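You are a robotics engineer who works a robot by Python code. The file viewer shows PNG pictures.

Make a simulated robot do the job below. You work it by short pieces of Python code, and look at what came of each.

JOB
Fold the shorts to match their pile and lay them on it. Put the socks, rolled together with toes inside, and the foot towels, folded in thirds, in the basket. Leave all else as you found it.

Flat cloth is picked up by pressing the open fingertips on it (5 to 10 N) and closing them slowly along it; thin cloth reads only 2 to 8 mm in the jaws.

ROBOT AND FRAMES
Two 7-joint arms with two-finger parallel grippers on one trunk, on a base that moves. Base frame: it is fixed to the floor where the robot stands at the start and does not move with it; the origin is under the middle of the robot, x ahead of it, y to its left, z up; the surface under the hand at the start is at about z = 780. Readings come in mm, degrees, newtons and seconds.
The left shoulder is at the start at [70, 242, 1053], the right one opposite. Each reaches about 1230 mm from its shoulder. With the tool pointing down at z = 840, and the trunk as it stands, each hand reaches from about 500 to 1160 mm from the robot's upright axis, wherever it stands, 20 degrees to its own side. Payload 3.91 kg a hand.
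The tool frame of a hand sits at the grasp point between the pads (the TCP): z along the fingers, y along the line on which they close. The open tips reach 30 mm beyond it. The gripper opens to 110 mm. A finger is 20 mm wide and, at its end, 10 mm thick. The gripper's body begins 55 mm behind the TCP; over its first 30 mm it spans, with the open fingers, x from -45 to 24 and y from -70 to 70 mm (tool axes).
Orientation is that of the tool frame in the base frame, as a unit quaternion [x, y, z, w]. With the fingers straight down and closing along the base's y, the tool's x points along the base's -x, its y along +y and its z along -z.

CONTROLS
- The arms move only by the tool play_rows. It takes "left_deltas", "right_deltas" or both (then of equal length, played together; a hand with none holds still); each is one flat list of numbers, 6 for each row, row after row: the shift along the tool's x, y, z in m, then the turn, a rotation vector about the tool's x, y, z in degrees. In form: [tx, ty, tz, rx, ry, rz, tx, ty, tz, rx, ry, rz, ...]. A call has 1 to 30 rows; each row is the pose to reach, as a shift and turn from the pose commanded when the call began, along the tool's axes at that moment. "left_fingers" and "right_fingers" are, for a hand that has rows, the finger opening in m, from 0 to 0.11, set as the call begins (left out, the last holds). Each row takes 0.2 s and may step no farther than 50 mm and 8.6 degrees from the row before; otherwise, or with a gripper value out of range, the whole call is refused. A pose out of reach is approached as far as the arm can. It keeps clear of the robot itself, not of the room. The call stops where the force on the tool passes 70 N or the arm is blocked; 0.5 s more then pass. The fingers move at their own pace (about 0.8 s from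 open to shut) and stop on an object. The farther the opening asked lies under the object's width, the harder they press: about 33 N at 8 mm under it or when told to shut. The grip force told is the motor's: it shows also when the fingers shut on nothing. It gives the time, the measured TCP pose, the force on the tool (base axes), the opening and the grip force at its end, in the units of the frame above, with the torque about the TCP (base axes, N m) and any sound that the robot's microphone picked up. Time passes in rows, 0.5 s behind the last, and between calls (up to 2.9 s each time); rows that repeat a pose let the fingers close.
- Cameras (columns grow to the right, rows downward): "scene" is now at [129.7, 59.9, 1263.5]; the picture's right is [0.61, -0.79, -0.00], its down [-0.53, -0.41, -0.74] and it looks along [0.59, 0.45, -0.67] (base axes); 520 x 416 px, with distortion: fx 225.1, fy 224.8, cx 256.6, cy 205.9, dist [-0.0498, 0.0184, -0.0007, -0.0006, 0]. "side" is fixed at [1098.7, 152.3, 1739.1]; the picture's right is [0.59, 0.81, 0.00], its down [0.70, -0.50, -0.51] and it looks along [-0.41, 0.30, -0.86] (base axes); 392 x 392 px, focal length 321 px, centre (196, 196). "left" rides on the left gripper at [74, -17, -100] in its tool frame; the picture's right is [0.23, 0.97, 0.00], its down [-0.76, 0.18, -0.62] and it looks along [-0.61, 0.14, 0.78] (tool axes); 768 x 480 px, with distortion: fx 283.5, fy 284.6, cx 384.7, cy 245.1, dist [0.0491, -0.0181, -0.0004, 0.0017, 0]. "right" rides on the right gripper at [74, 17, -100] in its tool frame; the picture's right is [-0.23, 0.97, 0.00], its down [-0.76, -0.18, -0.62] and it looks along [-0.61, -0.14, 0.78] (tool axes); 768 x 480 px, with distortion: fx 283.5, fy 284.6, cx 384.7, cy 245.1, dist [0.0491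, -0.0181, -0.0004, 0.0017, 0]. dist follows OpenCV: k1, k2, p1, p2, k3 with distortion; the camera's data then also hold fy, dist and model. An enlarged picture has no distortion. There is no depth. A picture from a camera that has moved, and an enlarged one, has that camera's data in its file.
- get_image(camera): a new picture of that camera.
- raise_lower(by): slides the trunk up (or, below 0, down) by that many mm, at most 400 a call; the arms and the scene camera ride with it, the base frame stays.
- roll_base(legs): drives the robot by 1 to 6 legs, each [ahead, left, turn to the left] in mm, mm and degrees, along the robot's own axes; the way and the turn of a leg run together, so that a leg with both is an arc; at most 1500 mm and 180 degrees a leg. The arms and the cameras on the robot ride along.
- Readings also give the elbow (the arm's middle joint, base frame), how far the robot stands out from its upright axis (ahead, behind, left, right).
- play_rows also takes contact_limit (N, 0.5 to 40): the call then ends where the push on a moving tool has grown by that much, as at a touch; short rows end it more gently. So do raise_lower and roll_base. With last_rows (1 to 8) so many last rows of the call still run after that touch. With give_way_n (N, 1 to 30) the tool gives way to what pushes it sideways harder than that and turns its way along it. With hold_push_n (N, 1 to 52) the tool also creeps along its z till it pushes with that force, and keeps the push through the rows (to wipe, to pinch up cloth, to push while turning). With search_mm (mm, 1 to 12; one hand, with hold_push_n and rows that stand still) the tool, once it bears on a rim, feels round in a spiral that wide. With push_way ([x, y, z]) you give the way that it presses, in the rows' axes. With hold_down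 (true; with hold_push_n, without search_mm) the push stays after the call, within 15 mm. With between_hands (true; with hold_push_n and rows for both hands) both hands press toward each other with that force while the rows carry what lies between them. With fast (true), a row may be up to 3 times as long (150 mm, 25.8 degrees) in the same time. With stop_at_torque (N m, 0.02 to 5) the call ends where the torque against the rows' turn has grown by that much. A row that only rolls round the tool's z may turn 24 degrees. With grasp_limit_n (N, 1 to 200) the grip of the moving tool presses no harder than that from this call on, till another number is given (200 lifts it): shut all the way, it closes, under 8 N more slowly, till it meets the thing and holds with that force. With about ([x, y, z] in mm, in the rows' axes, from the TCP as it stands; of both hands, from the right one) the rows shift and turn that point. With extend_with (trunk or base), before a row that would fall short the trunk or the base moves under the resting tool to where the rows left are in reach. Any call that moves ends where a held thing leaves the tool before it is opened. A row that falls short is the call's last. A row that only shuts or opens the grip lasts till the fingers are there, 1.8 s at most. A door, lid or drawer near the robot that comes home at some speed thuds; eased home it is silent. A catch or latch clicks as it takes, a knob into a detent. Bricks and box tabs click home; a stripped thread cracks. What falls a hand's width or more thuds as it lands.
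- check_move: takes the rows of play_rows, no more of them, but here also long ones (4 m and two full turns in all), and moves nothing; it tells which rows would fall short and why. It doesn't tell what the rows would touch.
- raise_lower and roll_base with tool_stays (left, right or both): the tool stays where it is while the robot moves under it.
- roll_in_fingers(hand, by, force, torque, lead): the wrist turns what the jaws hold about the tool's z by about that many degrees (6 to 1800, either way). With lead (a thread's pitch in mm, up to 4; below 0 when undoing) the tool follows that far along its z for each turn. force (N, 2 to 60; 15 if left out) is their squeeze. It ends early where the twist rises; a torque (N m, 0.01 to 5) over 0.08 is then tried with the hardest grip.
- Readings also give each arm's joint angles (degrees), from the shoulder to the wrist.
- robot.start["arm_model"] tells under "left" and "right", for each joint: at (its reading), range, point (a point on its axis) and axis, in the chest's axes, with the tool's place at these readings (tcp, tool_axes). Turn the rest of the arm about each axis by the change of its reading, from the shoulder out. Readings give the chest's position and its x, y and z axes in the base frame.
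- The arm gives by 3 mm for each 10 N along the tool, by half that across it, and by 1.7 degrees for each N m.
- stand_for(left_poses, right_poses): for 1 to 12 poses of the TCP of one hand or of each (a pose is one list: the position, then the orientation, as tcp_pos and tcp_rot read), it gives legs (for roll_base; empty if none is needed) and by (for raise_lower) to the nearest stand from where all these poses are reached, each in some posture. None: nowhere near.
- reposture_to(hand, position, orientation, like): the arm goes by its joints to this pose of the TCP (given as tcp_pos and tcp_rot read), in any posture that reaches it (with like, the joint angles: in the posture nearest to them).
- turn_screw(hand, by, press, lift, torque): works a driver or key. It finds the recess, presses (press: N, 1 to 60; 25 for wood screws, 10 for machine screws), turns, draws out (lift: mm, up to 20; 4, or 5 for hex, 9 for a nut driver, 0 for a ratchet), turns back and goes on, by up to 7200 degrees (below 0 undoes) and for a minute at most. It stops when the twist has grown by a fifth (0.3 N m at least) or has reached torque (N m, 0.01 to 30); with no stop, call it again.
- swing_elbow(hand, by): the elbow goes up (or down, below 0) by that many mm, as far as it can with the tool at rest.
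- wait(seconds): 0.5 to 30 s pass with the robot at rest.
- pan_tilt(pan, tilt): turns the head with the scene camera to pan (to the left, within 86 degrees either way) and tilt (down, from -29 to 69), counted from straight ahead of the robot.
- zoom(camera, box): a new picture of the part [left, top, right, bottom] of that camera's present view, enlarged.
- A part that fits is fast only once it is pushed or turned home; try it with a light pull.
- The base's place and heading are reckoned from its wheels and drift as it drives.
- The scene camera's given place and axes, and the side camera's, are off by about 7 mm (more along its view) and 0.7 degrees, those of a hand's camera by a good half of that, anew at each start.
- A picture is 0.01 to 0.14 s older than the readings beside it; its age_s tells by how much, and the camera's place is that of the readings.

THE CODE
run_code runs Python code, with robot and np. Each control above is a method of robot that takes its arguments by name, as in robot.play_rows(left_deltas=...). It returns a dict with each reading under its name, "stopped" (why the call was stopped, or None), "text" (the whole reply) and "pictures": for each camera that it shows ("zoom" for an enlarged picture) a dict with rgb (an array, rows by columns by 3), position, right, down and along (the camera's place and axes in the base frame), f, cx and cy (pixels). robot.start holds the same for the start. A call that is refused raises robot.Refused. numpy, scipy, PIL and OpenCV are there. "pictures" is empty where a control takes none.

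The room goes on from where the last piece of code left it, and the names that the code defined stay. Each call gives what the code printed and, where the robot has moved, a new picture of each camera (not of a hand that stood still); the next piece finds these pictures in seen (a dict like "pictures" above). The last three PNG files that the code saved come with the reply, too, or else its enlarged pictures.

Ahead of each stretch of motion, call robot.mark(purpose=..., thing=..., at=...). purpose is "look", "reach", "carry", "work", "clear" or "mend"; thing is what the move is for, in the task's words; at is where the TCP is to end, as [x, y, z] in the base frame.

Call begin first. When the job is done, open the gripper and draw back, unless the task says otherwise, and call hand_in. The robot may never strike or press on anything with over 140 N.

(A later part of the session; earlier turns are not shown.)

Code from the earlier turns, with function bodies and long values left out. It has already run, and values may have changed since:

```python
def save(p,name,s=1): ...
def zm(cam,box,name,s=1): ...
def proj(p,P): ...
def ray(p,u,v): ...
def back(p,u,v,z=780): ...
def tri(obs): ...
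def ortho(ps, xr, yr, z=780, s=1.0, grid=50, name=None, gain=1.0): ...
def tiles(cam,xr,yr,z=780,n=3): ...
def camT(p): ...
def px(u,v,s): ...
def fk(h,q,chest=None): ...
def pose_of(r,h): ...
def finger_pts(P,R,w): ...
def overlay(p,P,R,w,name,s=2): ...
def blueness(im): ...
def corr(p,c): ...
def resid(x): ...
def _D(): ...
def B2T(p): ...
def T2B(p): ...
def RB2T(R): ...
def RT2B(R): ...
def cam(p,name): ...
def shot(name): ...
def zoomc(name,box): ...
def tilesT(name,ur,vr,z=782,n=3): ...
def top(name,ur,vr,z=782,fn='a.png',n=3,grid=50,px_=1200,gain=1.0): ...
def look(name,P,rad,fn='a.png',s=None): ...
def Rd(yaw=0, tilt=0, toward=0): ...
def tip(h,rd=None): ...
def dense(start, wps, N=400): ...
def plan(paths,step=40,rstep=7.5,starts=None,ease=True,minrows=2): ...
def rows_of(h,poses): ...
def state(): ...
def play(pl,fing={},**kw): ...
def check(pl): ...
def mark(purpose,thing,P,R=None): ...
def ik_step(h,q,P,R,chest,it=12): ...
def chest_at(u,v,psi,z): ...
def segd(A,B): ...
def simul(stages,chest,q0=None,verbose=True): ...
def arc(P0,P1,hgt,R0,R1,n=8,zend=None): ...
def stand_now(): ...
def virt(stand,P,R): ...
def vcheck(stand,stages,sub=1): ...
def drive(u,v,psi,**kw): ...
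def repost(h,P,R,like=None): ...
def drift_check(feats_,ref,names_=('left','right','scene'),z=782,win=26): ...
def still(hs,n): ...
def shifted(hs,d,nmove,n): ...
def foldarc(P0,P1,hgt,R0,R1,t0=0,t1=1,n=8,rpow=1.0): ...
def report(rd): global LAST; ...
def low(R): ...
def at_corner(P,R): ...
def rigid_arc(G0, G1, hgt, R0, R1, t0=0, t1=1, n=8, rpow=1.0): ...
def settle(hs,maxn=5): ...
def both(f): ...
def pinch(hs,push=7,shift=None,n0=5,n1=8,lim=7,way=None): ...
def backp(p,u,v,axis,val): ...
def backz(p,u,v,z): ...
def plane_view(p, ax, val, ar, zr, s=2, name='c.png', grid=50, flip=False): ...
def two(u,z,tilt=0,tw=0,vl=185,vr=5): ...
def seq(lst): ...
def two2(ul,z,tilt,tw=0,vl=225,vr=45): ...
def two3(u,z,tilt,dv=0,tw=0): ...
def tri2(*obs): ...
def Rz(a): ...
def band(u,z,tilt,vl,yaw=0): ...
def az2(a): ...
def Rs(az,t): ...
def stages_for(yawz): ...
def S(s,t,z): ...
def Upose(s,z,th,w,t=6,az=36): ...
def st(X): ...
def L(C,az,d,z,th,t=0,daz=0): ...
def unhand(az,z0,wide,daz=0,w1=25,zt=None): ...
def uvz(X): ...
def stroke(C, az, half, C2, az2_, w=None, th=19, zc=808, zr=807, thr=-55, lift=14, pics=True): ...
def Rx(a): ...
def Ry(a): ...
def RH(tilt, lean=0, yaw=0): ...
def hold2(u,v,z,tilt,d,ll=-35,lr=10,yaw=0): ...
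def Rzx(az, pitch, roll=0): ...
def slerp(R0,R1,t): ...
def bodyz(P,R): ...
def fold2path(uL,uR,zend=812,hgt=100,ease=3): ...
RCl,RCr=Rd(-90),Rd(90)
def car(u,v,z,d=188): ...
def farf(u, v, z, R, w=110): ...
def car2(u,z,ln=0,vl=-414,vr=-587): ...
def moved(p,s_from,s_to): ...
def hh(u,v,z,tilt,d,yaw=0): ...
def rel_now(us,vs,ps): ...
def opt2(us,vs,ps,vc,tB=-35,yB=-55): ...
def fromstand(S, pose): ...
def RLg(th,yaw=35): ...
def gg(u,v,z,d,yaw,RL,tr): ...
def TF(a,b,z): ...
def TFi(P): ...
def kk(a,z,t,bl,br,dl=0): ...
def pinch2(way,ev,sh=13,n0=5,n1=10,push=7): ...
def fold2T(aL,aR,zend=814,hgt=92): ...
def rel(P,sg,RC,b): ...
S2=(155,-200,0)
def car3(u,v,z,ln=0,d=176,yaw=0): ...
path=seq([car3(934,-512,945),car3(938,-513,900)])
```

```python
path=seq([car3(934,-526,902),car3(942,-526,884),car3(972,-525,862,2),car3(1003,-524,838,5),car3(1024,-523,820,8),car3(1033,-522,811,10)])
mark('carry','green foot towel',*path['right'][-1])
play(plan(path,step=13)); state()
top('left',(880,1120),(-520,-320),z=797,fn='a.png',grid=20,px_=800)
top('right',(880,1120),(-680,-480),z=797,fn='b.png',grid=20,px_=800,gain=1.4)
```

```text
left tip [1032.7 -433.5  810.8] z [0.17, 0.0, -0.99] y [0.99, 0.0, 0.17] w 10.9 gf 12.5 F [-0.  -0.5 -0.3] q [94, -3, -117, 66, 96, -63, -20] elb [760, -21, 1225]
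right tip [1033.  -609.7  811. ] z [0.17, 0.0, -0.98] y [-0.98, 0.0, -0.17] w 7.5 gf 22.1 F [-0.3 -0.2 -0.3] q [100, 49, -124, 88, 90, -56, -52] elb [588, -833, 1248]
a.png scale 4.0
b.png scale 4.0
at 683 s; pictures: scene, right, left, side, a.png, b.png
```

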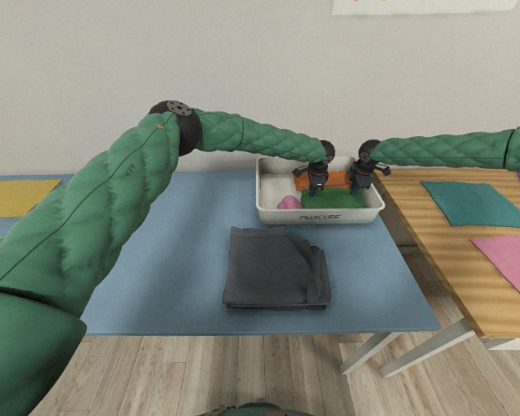

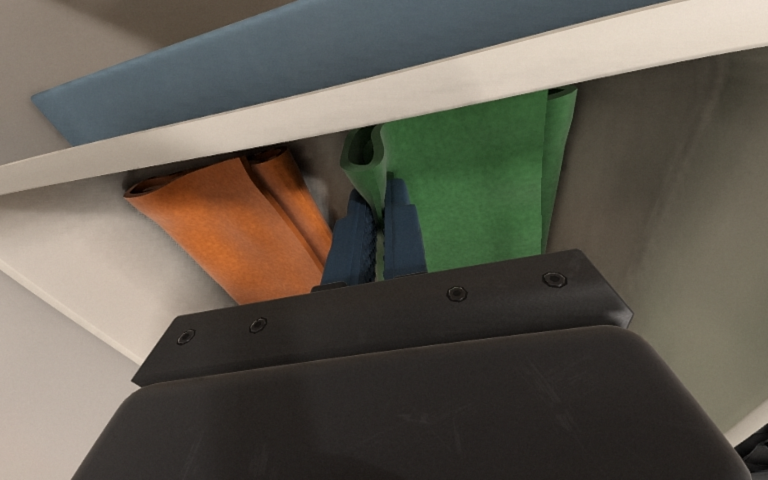

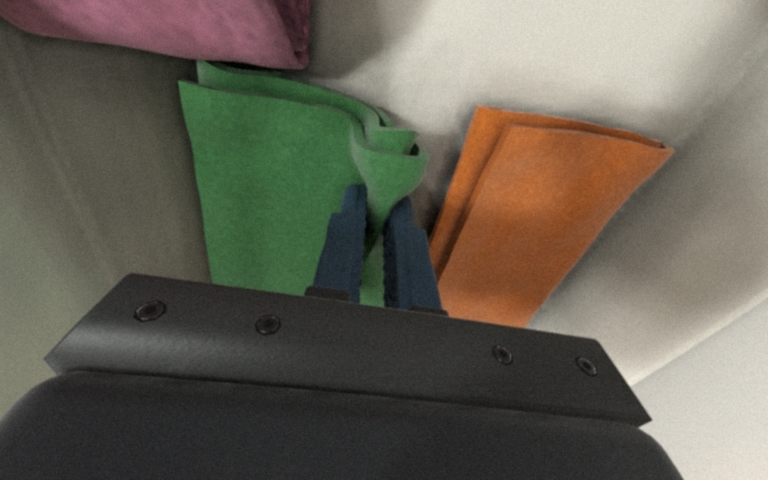

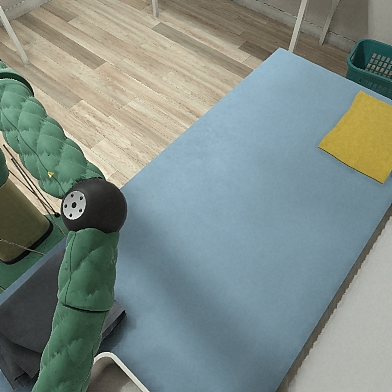

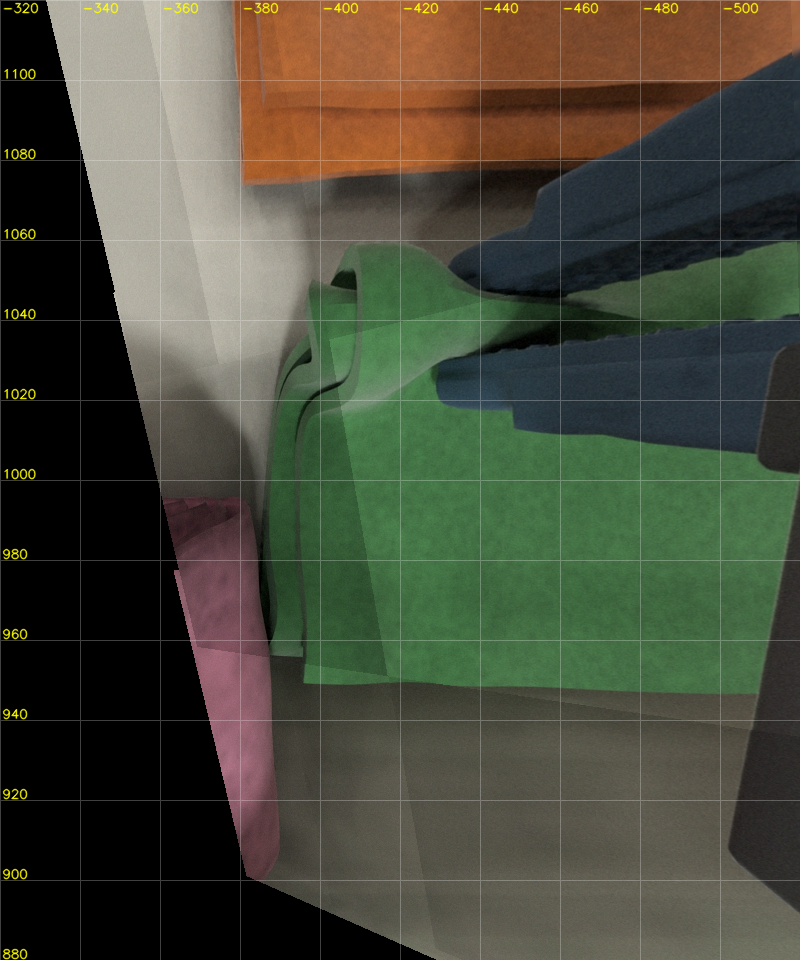

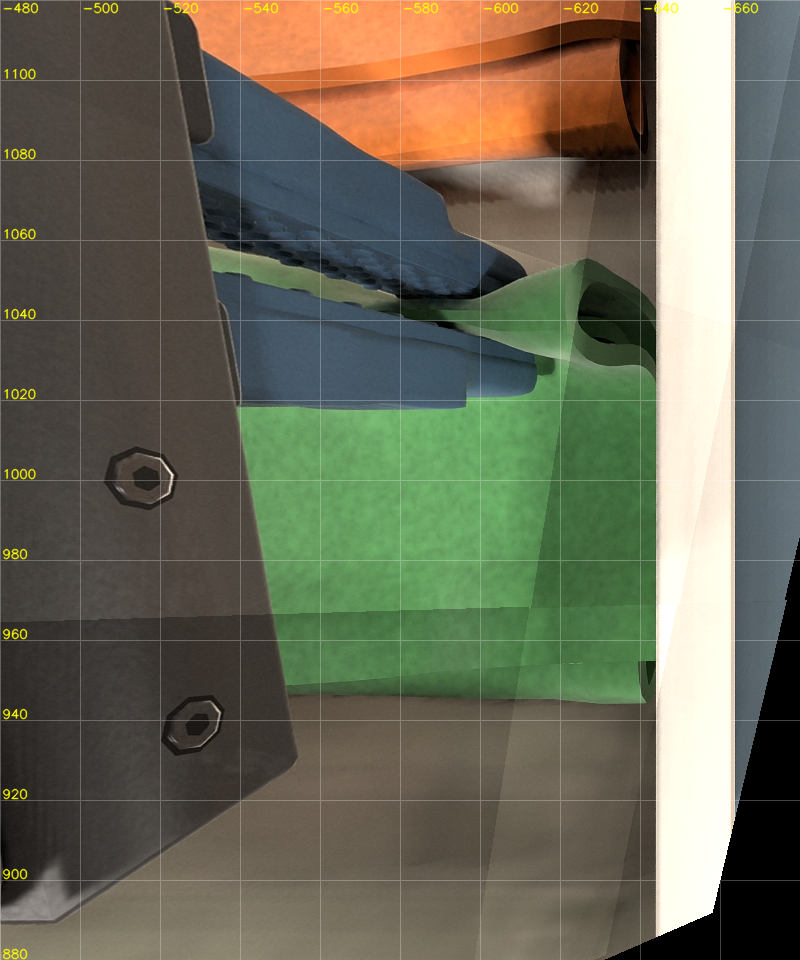

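```python
path=seq([car3(1036,-522,823,9),car3(1032,-520,852,5),car3(1020,-515,900,0)])
mark('clear','green foot towel',*path['right'][-1])
play(plan(path,step=22,ease=False),{'left':40,'right':40},grasp_limit_n=200); state()
top('left',(880,1120),(-520,-320),z=797,fn='a.png',grid=20,px_=800)
top('right',(880,1120),(-680,-480),z=797,fn='b.png',grid=20,px_=800,gain=1.4)
c=look('scene',[1050,-470,800],220,'c.png',2.2)
```

```text
left tip [1018.9 -427.2  900.4] z [-0.0, -0.0, -1.0] y [1.0, -0.0, -0.0] w 39.9 gf 0.0 F [ 0.   0.1 -0.6] q [97, -1, -111, 66, 106, -73, -26] elb [760, -5, 1259]
right tip [1019.3 -602.5  901.9] z [0.0, 0.0, -1.0] y [-1.0, -0.0, -0.0] w 40.5 gf 0.0 F [-0.1 -0.4  0. ] q [106, 49, -122, 87, 101, -70, -57] elb [588, -827, 1288]
a.png scale 4.0
b.png scale 4.0
at 685 s; pictures: scene, right, left, side, a.png, b.png, c.png
```

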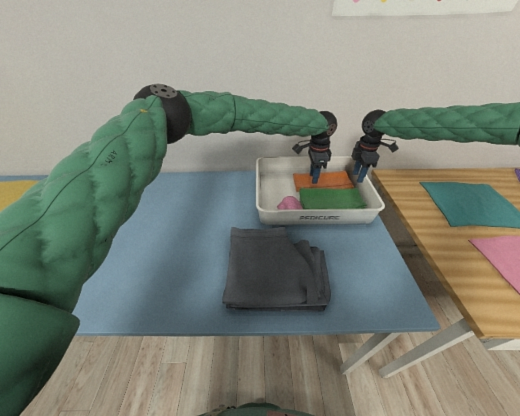

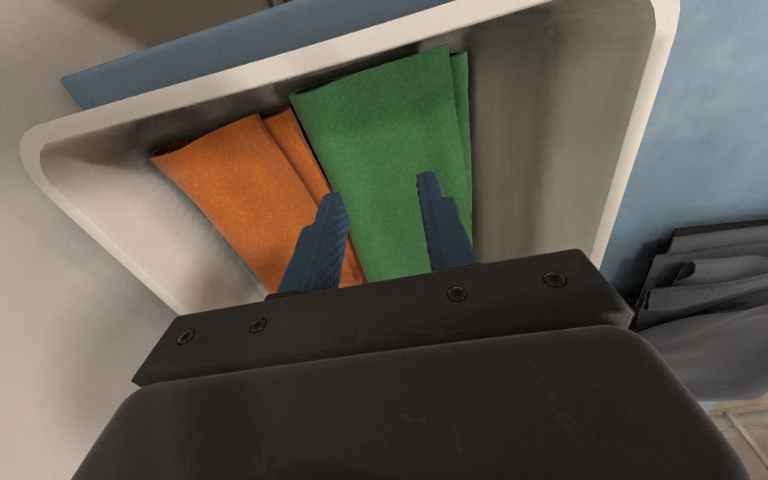

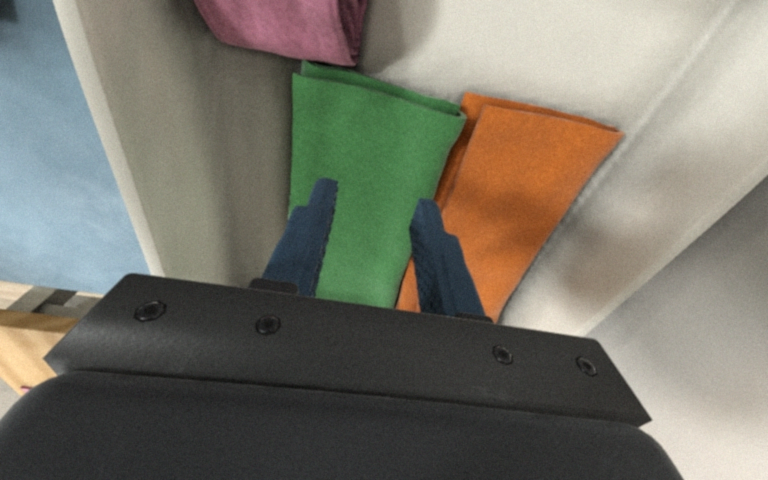

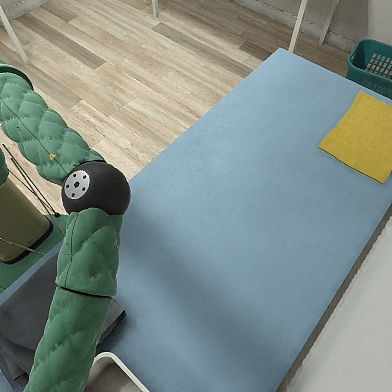

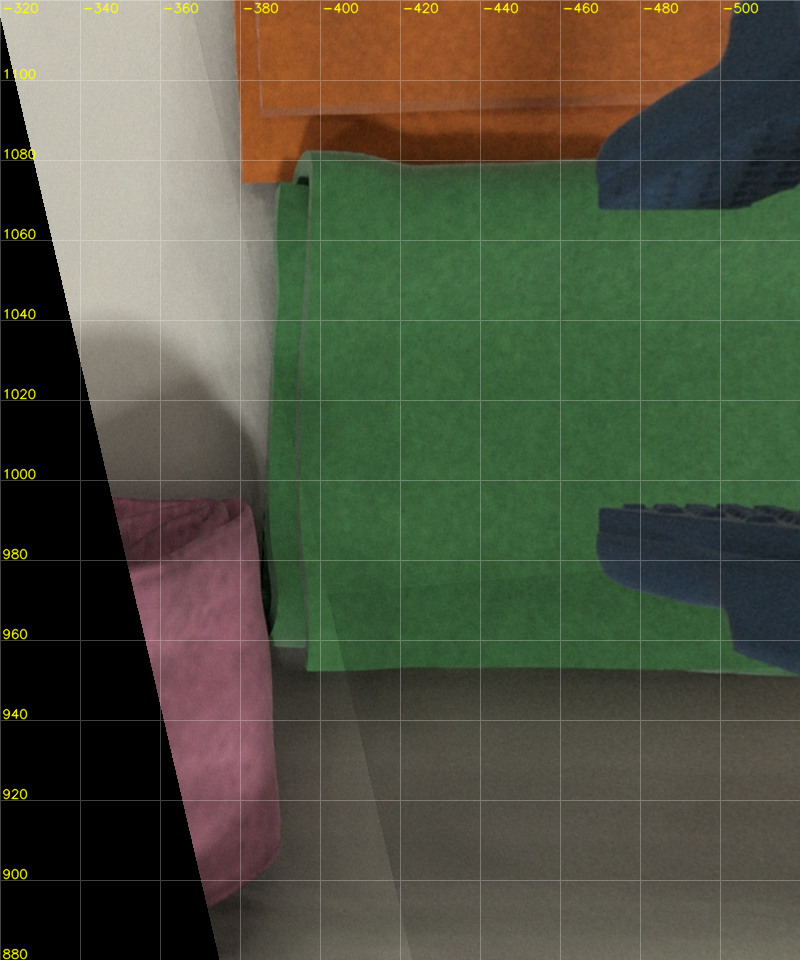

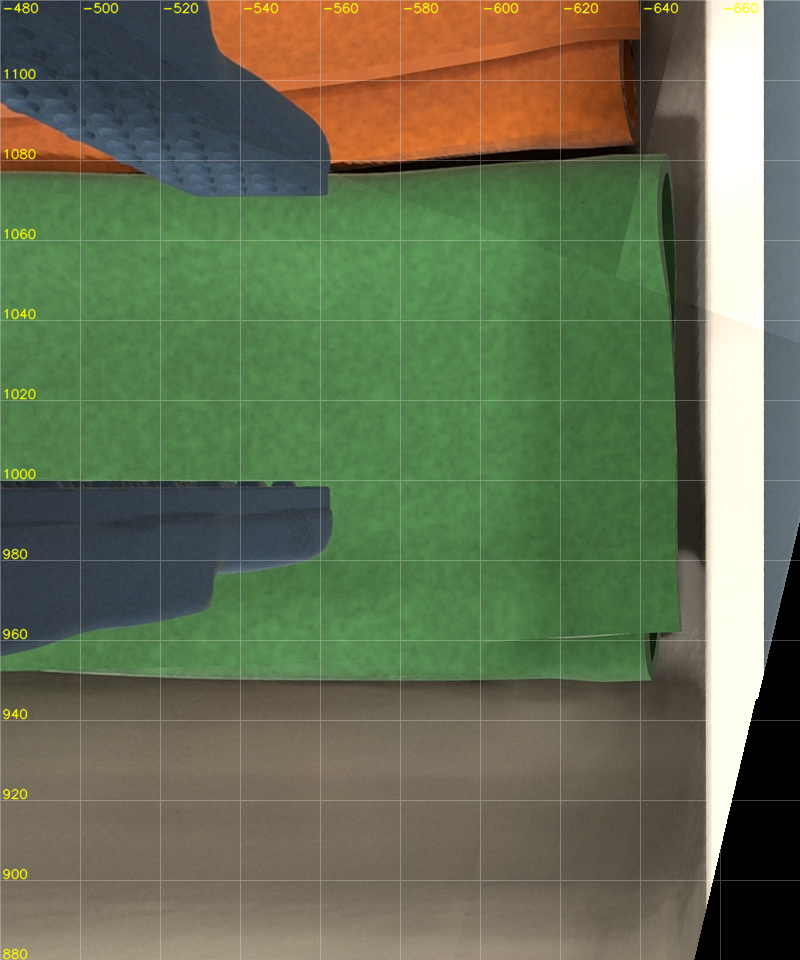

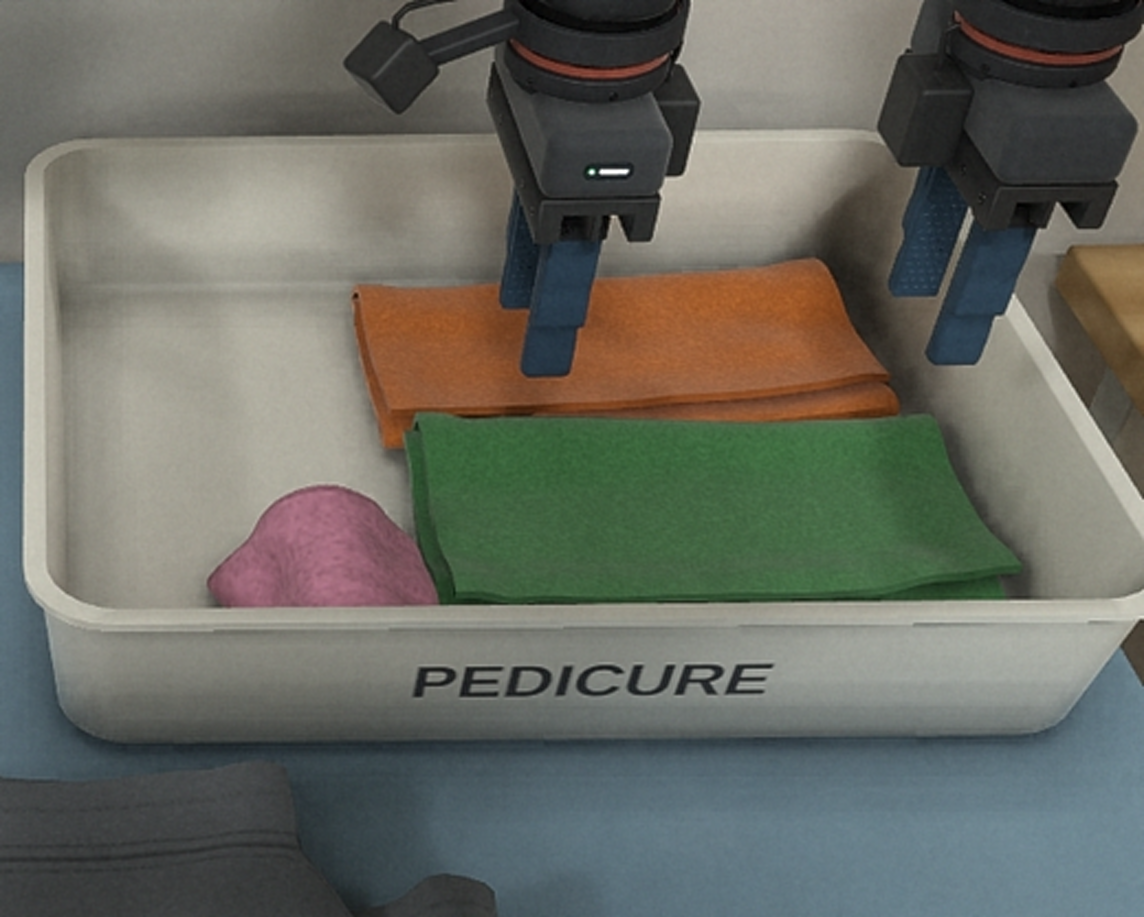

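```python
def opt3(us,vs,ps,vc,tl=-35,tr=-35):
    RA=RH(tr,0,-90); RB=RH(tl,0,-90); A=np.array([973,790,790.]); B=np.array([1167,790,790.])
    st=[('hover',{'left':[(np.array([1000,vs+50,960.]),RH(-15,0,-90)),(B+[-90,-30,120],RB)],'right':[(np.array([850,vs-160,960.]),RH(-15,0,0)),(A+[-90,-30,120],RA)]}),
        ('down',{'left':[(B,RB)],'right':[(A,RA)]}),
        ('lift',seq([hh(1045,775,880,-25,170,-88),hh(1000,740,1020,-10,172,-65),hh(985,(vc+740)/2,1140,0,172,-30),hh(1010,vc,1200,10,172)])),
        ('lay',seq([hh(1010,vc,1160,10,172),hh(860,vc,1040,10,172),hh(700,vc,905,10,172)])),
        ('fold1',seq([hh(770,vc,900,-10,172),hh(850,vc,805,-35,172)])),
        ('pin2',seq([hh(930,vc,850,-45,200),hh(985,vc,790,-45,200)])),
        ('fold2',seq([hh(880,vc,890,0,175),hh(765,vc,805,48,175)])),
        ]
    print('stand',us,vs,ps); simul(st,chest_at(us,vs,ps,1203))
opt3(155,600,0,620); opt3(155,690,0,690,-30,-45); opt3(155,620,0,640,-25,-45)
```

```text
stand 155 600 0
hover rows 26 err {'left': 0, 'right': 0} gap 147 elbz 1270 {'left': [101, 16, -123, 72, 89, -93, -37], 'right': [109, 15, -128, 100, 129, -24, 145]}
down rows 5 err {'left': 0, 'right': 0} gap 117 elbz 1165 {'left': [87, 8, -122, 46, 84, -87, -50], 'right': [93, 11, -122, 81, 127, -30, 135]}
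lift rows 17 err {'left': 0, 'right': 0} gap 113 elbz 1185 {'left': [123, 30, -116, 90, 111, -77, 54], 'right': [125, 25, -119, 89, 115, -74, 54]}
lay rows 13 err {'left': 0, 'right': 0} gap 172 elbz 1323 {'left': [108, 40, -121, 135, 75, -67, 97], 'right': [112, 32, -125, 134, 78, -62, 102]}
fold1 rows 8 err {'left': 0, 'right': 0} gap 172 elbz 1215 {'left': [93, 28, -119, 89, 124, -83, 50], 'right': [95, 24, -122, 88, 127, -81, 51]}
pin2 rows 6 err {'left': 0, 'right': 0} gap 179 elbz 1162 {'left': [87, 15, -121, 54, 133, -101, 32], 'right': [87, 12, -123, 53, 135, -100, 33]}
fold2 rows 14 err {'left': 0, 'right': 0} gap 175 elbz 1181 {'left': [89, 38, -126, 134, 15, -82, 117], 'right': [94, 29, -130, 133, 20, -83, 124]}
stand 155 690 0
hover rows 26 err {'left': 0, 'right': 0} gap 157 elbz 1271 {'left': [100, 10, -122, 68, 94, -91, -35], 'right': [103, 30, -123, 105, 132, -23, 132]}
down rows 5 err {'left': 0, 'right': 0} gap 161 elbz 1157 {'left': [87, 2, -121, 41, 89, -86, -49], 'right': [87, 24, -116, 86, 133, -29, 121]}
lift rows 17 err {'left': 0, 'right': 0} gap 121 elbz 1176 {'left': [122, 28, -115, 89, 111, -77, 55], 'right': [128, 25, -124, 89, 117, -72, 52]}
lay rows 13 err {'left': 0, 'right': 0} gap 172 elbz 1327 {'left': [108, 37, -121, 135, 76, -67, 99], 'right': [115, 32, -129, 135, 78, -59, 101]}
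fold1 rows 8 err {'left': 0, 'right': 0} gap 172 elbz 1212 {'left': [92, 27, -118, 88, 124, -83, 51], 'right': [97, 24, -126, 88, 129, -79, 48]}
pin2 rows 6 err {'left': 0, 'right': 0} gap 179 elbz 1159 {'left': [87, 14, -120, 54, 133, -101, 33], 'right': [89, 12, -126, 54, 137, -99, 31]}
fold2 rows 14 err {'left': 0, 'right': 0} gap 175 elbz 1181 {'left': [90, 35, -126, 134, 17, -84, 119], 'right': [96, 30, -134, 134, 19, -82, 126]}
stand 155 620 0
hover rows 26 err {'left': 0, 'right': 0} gap 176 elbz 1271 {'left': [101, 18, -120, 73, 93, -87, -38], 'right': [104, 23, -123, 102, 133, -20, 135]}
down rows 5 err {'left': 0, 'right': 0} gap 176 elbz 1167 {'left': [88, 10, -120, 48, 90, -82, -50], 'right': [88, 18, -116, 82, 132, -27, 124]}
lift rows 17 err {'left': 0, 'right': 0} gap 119 elbz 1189 {'left': [122, 30, -115, 90, 110, -78, 54], 'right': [128, 23, -123, 89, 117, -72, 53]}
lay rows 13 err {'left': 0, 'right': 0} gap 172 elbz 1317 {'left': [107, 40, -120, 135, 75, -68, 96], 'right': [115, 30, -129, 134, 79, -59, 102]}
fold1 rows 8 err {'left': 0, 'right': 0} gap 172 elbz 1212 {'left': [92, 28, -118, 89, 123, -83, 50], 'right': [96, 22, -125, 88, 129, -79, 49]}
pin2 rows 6 err {'left': 0, 'right': 0} gap 179 elbz 1161 {'left': [87, 15, -120, 54, 132, -101, 32], 'right': [88, 11, -125, 53, 137, -100, 32]}
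fold2 rows 14 err {'left': 0, 'right': 0} gap 175 elbz 1177 {'left': [89, 38, -126, 134, 15, -83, 117], 'right': [96, 27, -133, 133, 20, -82, 128]}
at 685 s; pictures: none, as the robot has not moved
```

```python
S3=(155,620,0)
RA=RH(-45,0,-90); RB=RH(-20,0,-90)
Lh=fromstand(S3,([1085,755,915],RB)); Rh=fromstand(S3,([895,735,910],RH(-42,0,-88)))
Pl,Pr=tip('left')[0],tip('right')[0]
path={'left':[(Pl+[5,60,45],RCl),((Pl+Lh[0])/2+[0,50,50],slerp(RCl,RB,0.6)),Lh],'right':[(Pr+[-30,40,45],Rd(62)),((Pr+Rh[0])/2+[-70,-30,55],RH(-15,0,-5)),Rh]}
simul([('pre',path)],chest_at(*stand_now())); pl=plan(path,step=40,rstep=8.4); print(len(pl['left']))
mark('reach','yellow foot towel',np.array([973,790,790.]),RA)
play(pl,{'left':36,'right':36})
drive(*S3); state()
top('scene',(880,1270),(700,1220),z=785,fn='a.png',grid=50,px_=1100)
top('left',(1060,1300),(700,940),z=785,fn='b.png',grid=20,px_=800)
top('right',(880,1120),(700,940),z=785,fn='c.png',grid=20,px_=800)
```

```text
pre rows 26 err {'left': 0, 'right': 0} gap 174 elbz 1268 {'left': [100, 19, -119, 73, 95, -85, -39], 'right': [103, 24, -123, 101, 132, -26, 133]}
23
stand [ 165.8  617.    -1.6 1203.9]
left tip [1101.6  732.5  914.9] z [0.01, 0.34, -0.94] y [1.0, -0.02, -0.0] w 35.9 gf 0.1 F [0.6 0.6 0.9] q [104, 19, -122, 75, 98, -83, -38] elb [758, 992, 1310]
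right tip [910.  716.1 907.5] z [-0.01, 0.67, -0.74] y [1.0, 0.02, -0.0] w 35.5 gf 0.0 F [-0.5 -0.3  0.4] q [105, 24, -123, 103, 131, -25, 134] elb [720, 165, 1314]
a.png scale 2.115
b.png scale 3.333
c.png scale 3.333
at 695 s; pictures: scene, right, left, side, a.png, b.png, c.png
```

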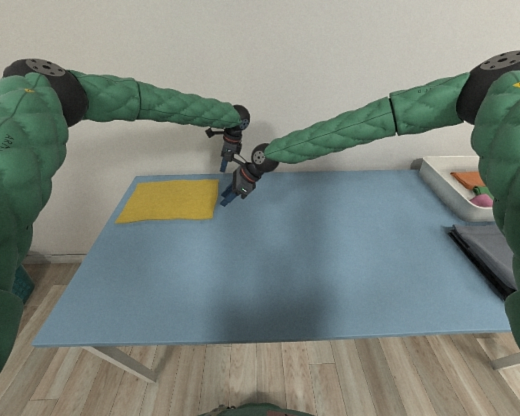

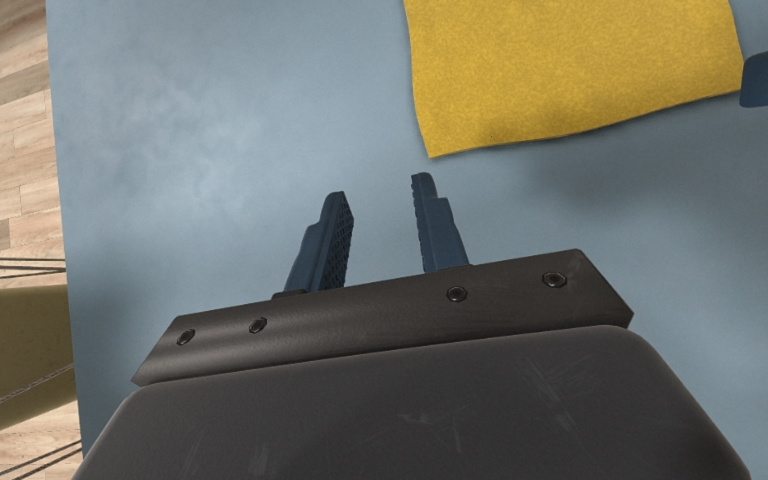

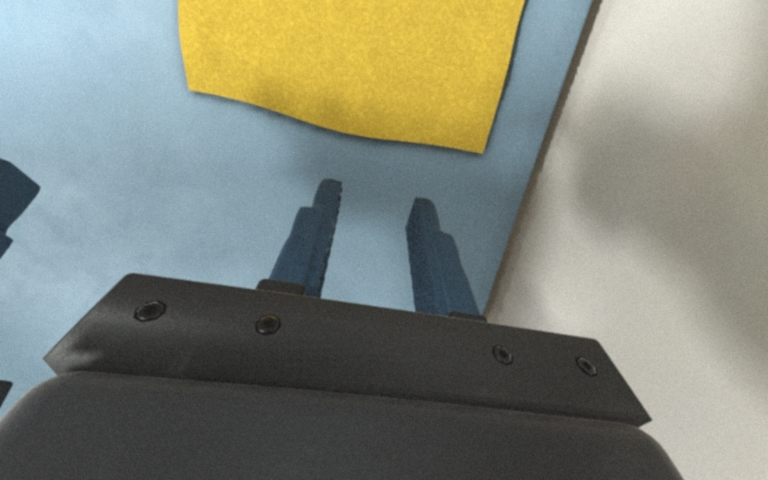

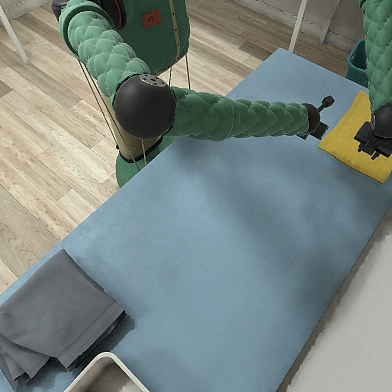

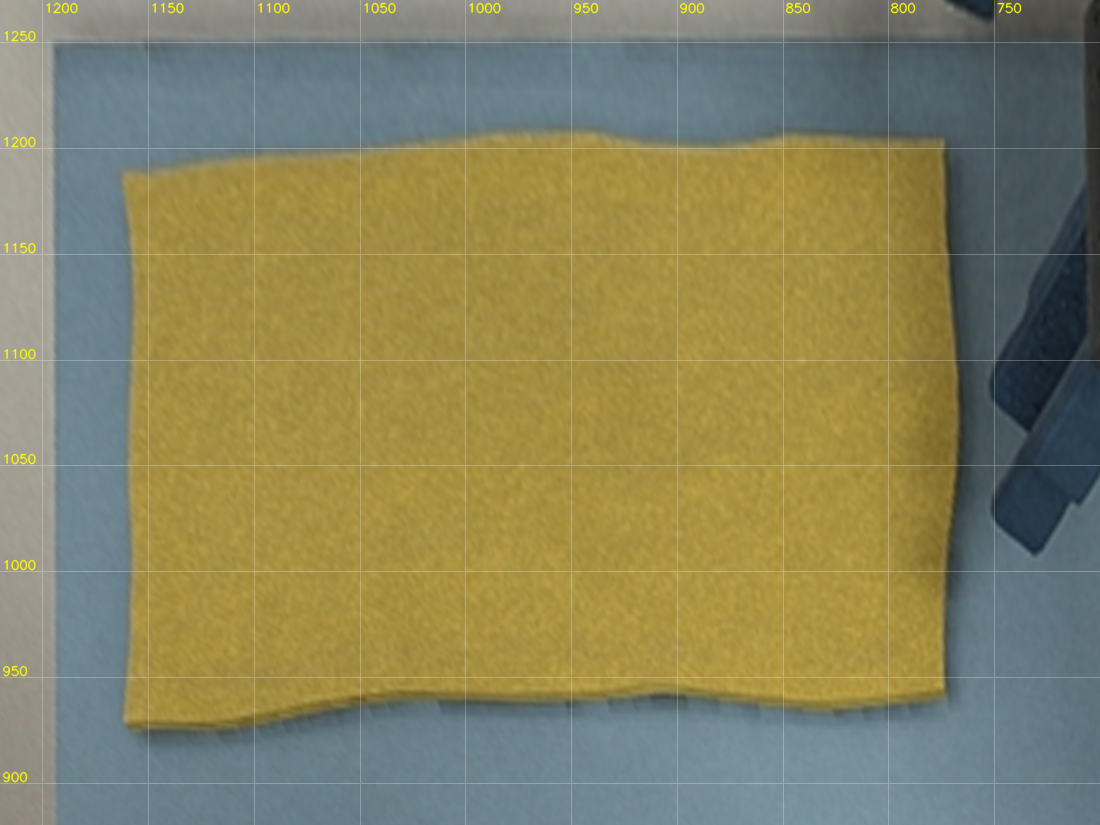

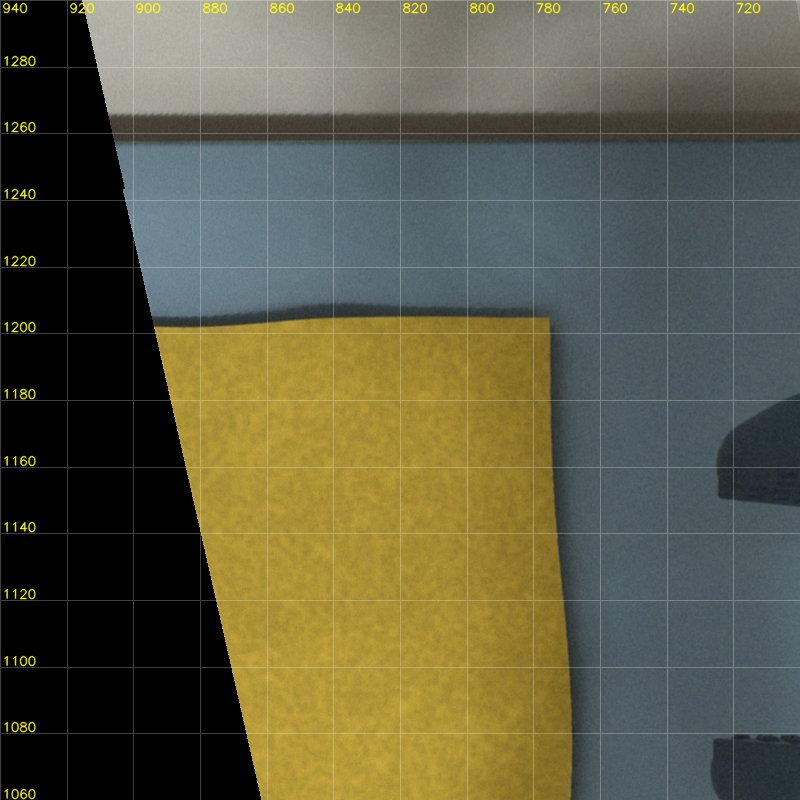

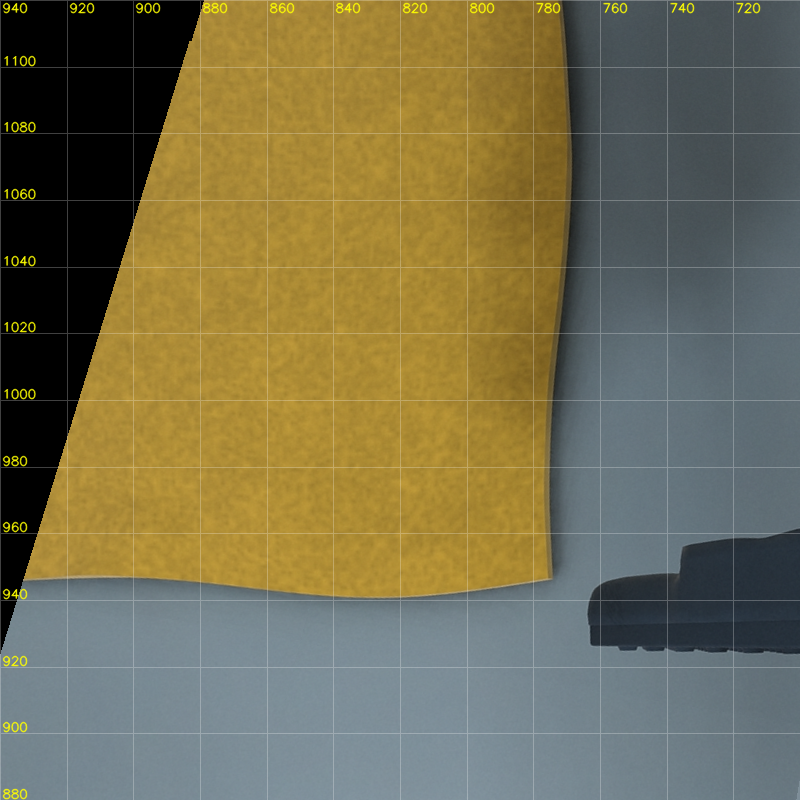

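```python
PB=at_corner([1172,784,786],RB); PA=at_corner([975,785,786],RA)
path={'left':[(PB+[-14,-10,50],RB),(PB,RB)],'right':[(PA+[-10,-22,45],RA),(PA,RA)]}
simul([('go',path)],chest_at(*stand_now()))
mark('reach','yellow foot towel',PA,RA)
play(plan(path,step=24),contact_limit=None) if False else play(plan(path,step=24))
wayY=RH(-32,0,-90).T@[0,0,-1]
pinch2(wayY,np.array([1.,0,0]))
```

```text
go rows 6 err {'left': 0, 'right': 0} gap 193 elbz 1169 {'left': [90, 15, -122, 53, 95, -77, -50], 'right': [88, 16, -116, 82, 132, -27, 125]}
left tip [1159.9  791.4  786.5] z [0.0, 0.34, -0.94] y [1.0, -0.0, 0.0] w 4.0 gf 9.5 F [2.8 0.6 7.3] q [93, 18, -123, 60, 93, -77, -46] elb [772, 975, 1212]
right tip [987.  794.7 789.6] z [-0.0, 0.71, -0.7] y [1.0, 0.0, -0.0] w 4.5 gf 6.6 F [-2.4  0.4  6.2] q [88, 15, -116, 82, 132, -27, 125] elb [756, 246, 1173]
left tip [1159.4  791.9  786.6] z [0.01, 0.33, -0.94] y [1.0, -0.0, 0.01] w 3.3 gf 21.1 F [ 2.1 -0.6  5. ] q [93, 18, -123, 61, 93, -77, -45] elb [772, 977, 1213]
right tip [987.4 794.5 789.8] z [-0.01, 0.71, -0.7] y [1.0, 0.0, -0.01] w 3.9 gf 17.5 F [-1.8  0.   4.9] q [88, 16, -115, 82, 132, -27, 124] elb [756, 245, 1172]
at 705 s; pictures: scene, right, left, side
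```

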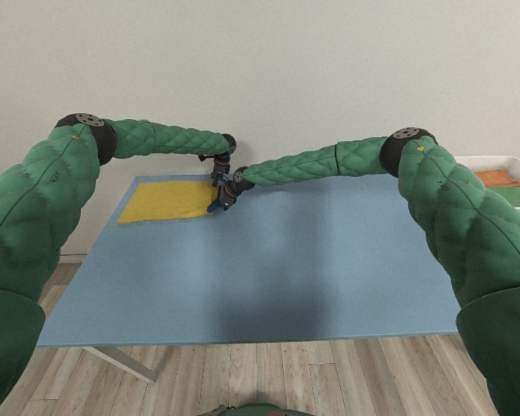

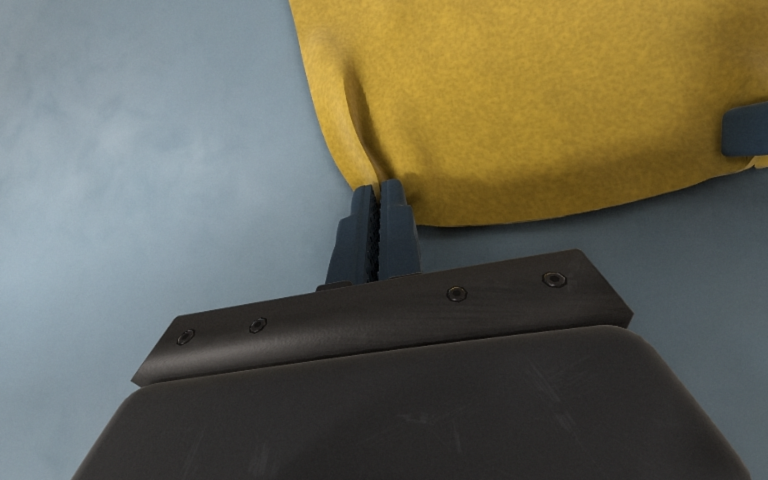

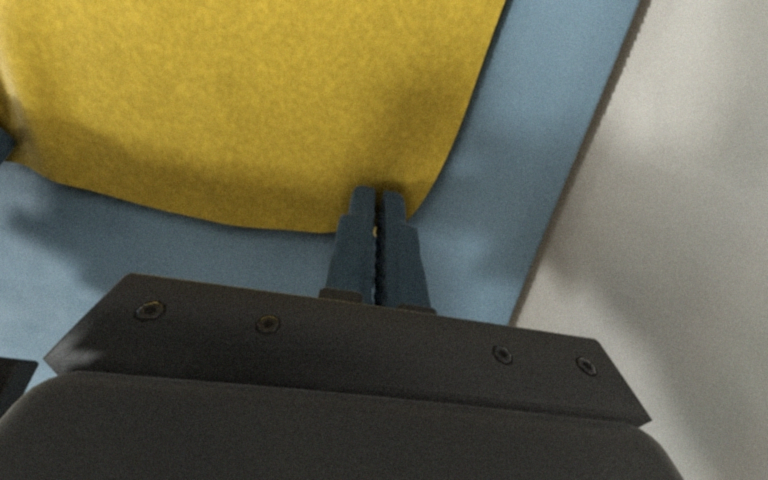

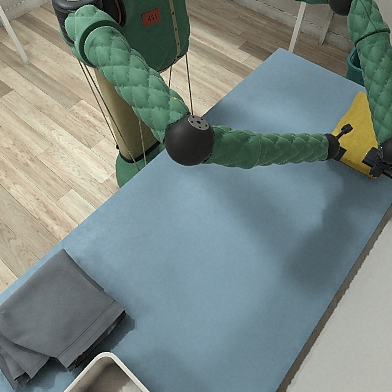

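```python
a=look('left',tip('left')[0],40,'a.png',1.3); b=look('right',tip('left')[0]+[-10,0,0],45,'b.png',1.3); c=look('side',tip('left')[0],70,'c.png',2.2)
```

```text
at 705 s; pictures: a.png, b.png, c.png
```

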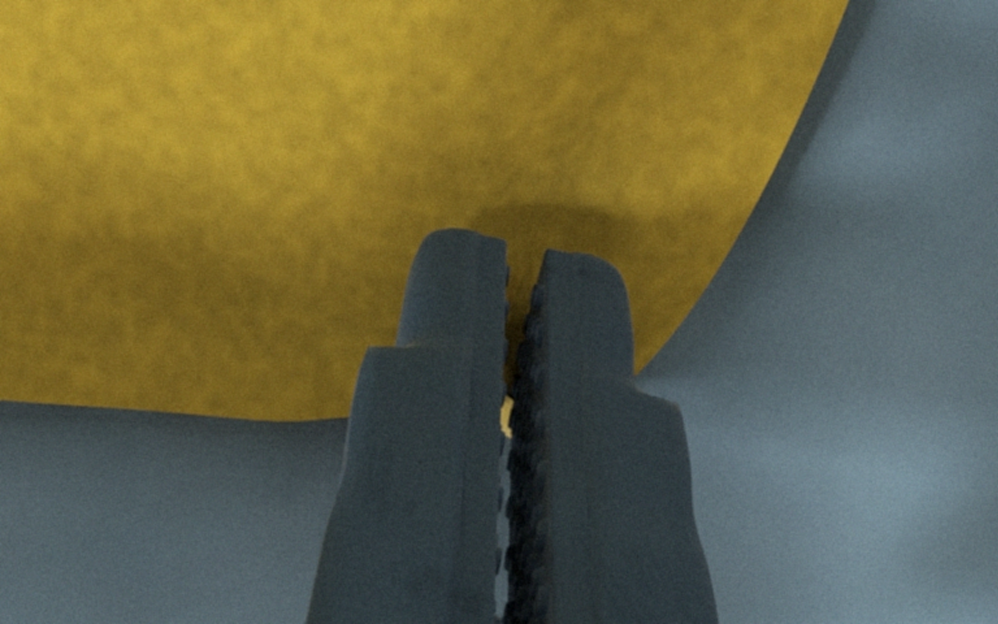

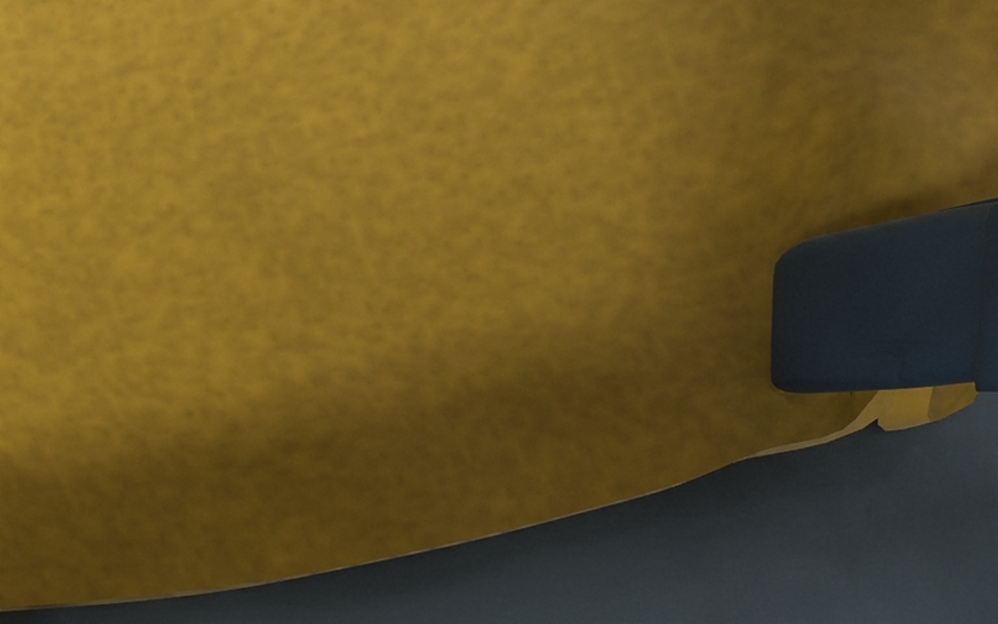

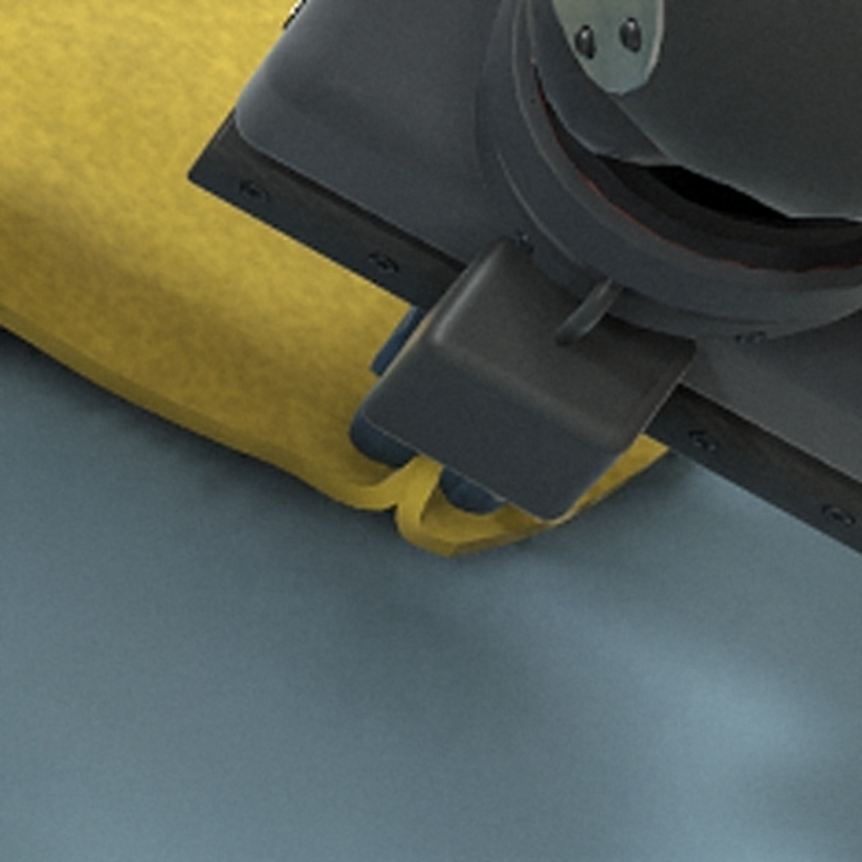

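```python
def h2(u,v,z,tl,tr,yaw,d=172):
    e=Rz(yaw)@[0,d/2,0]; C=np.array([u,v,z],float)
    return {'left':(C+e,RH(tl,0,yaw)),'right':(C-e,RH(tr,0,yaw))}
K=[h2(1068,790,820,-17,-43,-90),h2(1045,785,900,-6,-38,-86),h2(1005,760,1020,6,-26,-62),h2(985,700,1140,16,-8,-28),h2(1000,640,1202,22,8,0)]
path=seq(K); simul([('lift',path)],chest_at(*stand_now()))
mark('work','yellow foot towel',*path['right'][-1])
play(plan(path,step=32,rstep=7)); state()
c=look('scene',[1000,640,1000],260,'a.png',2); s1=look('side',[1000,640,1000],260,'b.png',2.4)
```

```text
lift rows 17 err {'left': 0, 'right': 0} gap 169 elbz 1203 {'left': [128, 34, -120, 102, 100, -68, 63], 'right': [125, 23, -118, 89, 116, -76, 55]}
left tip [1001.4  724.2 1200.1] z [0.37, 0.0, -0.93] y [-0.0, 1.0, 0.0] w 3.1 gf 20.5 F [ 1.1 -0.5 -0.8] q [126, 36, -115, 103, 97, -72, 65] elb [630, 1138, 1460]
right tip [ 997.   556.7 1202.2] z [0.15, -0.01, -0.99] y [0.01, 1.0, -0.01] w 3.4 gf 18.9 F [-0.  -0.5 -0.3] q [123, 26, -112, 92, 111, -80, 59] elb [654, 157, 1465]
at 711 s; pictures: scene, right, left, side, a.png, b.png
```

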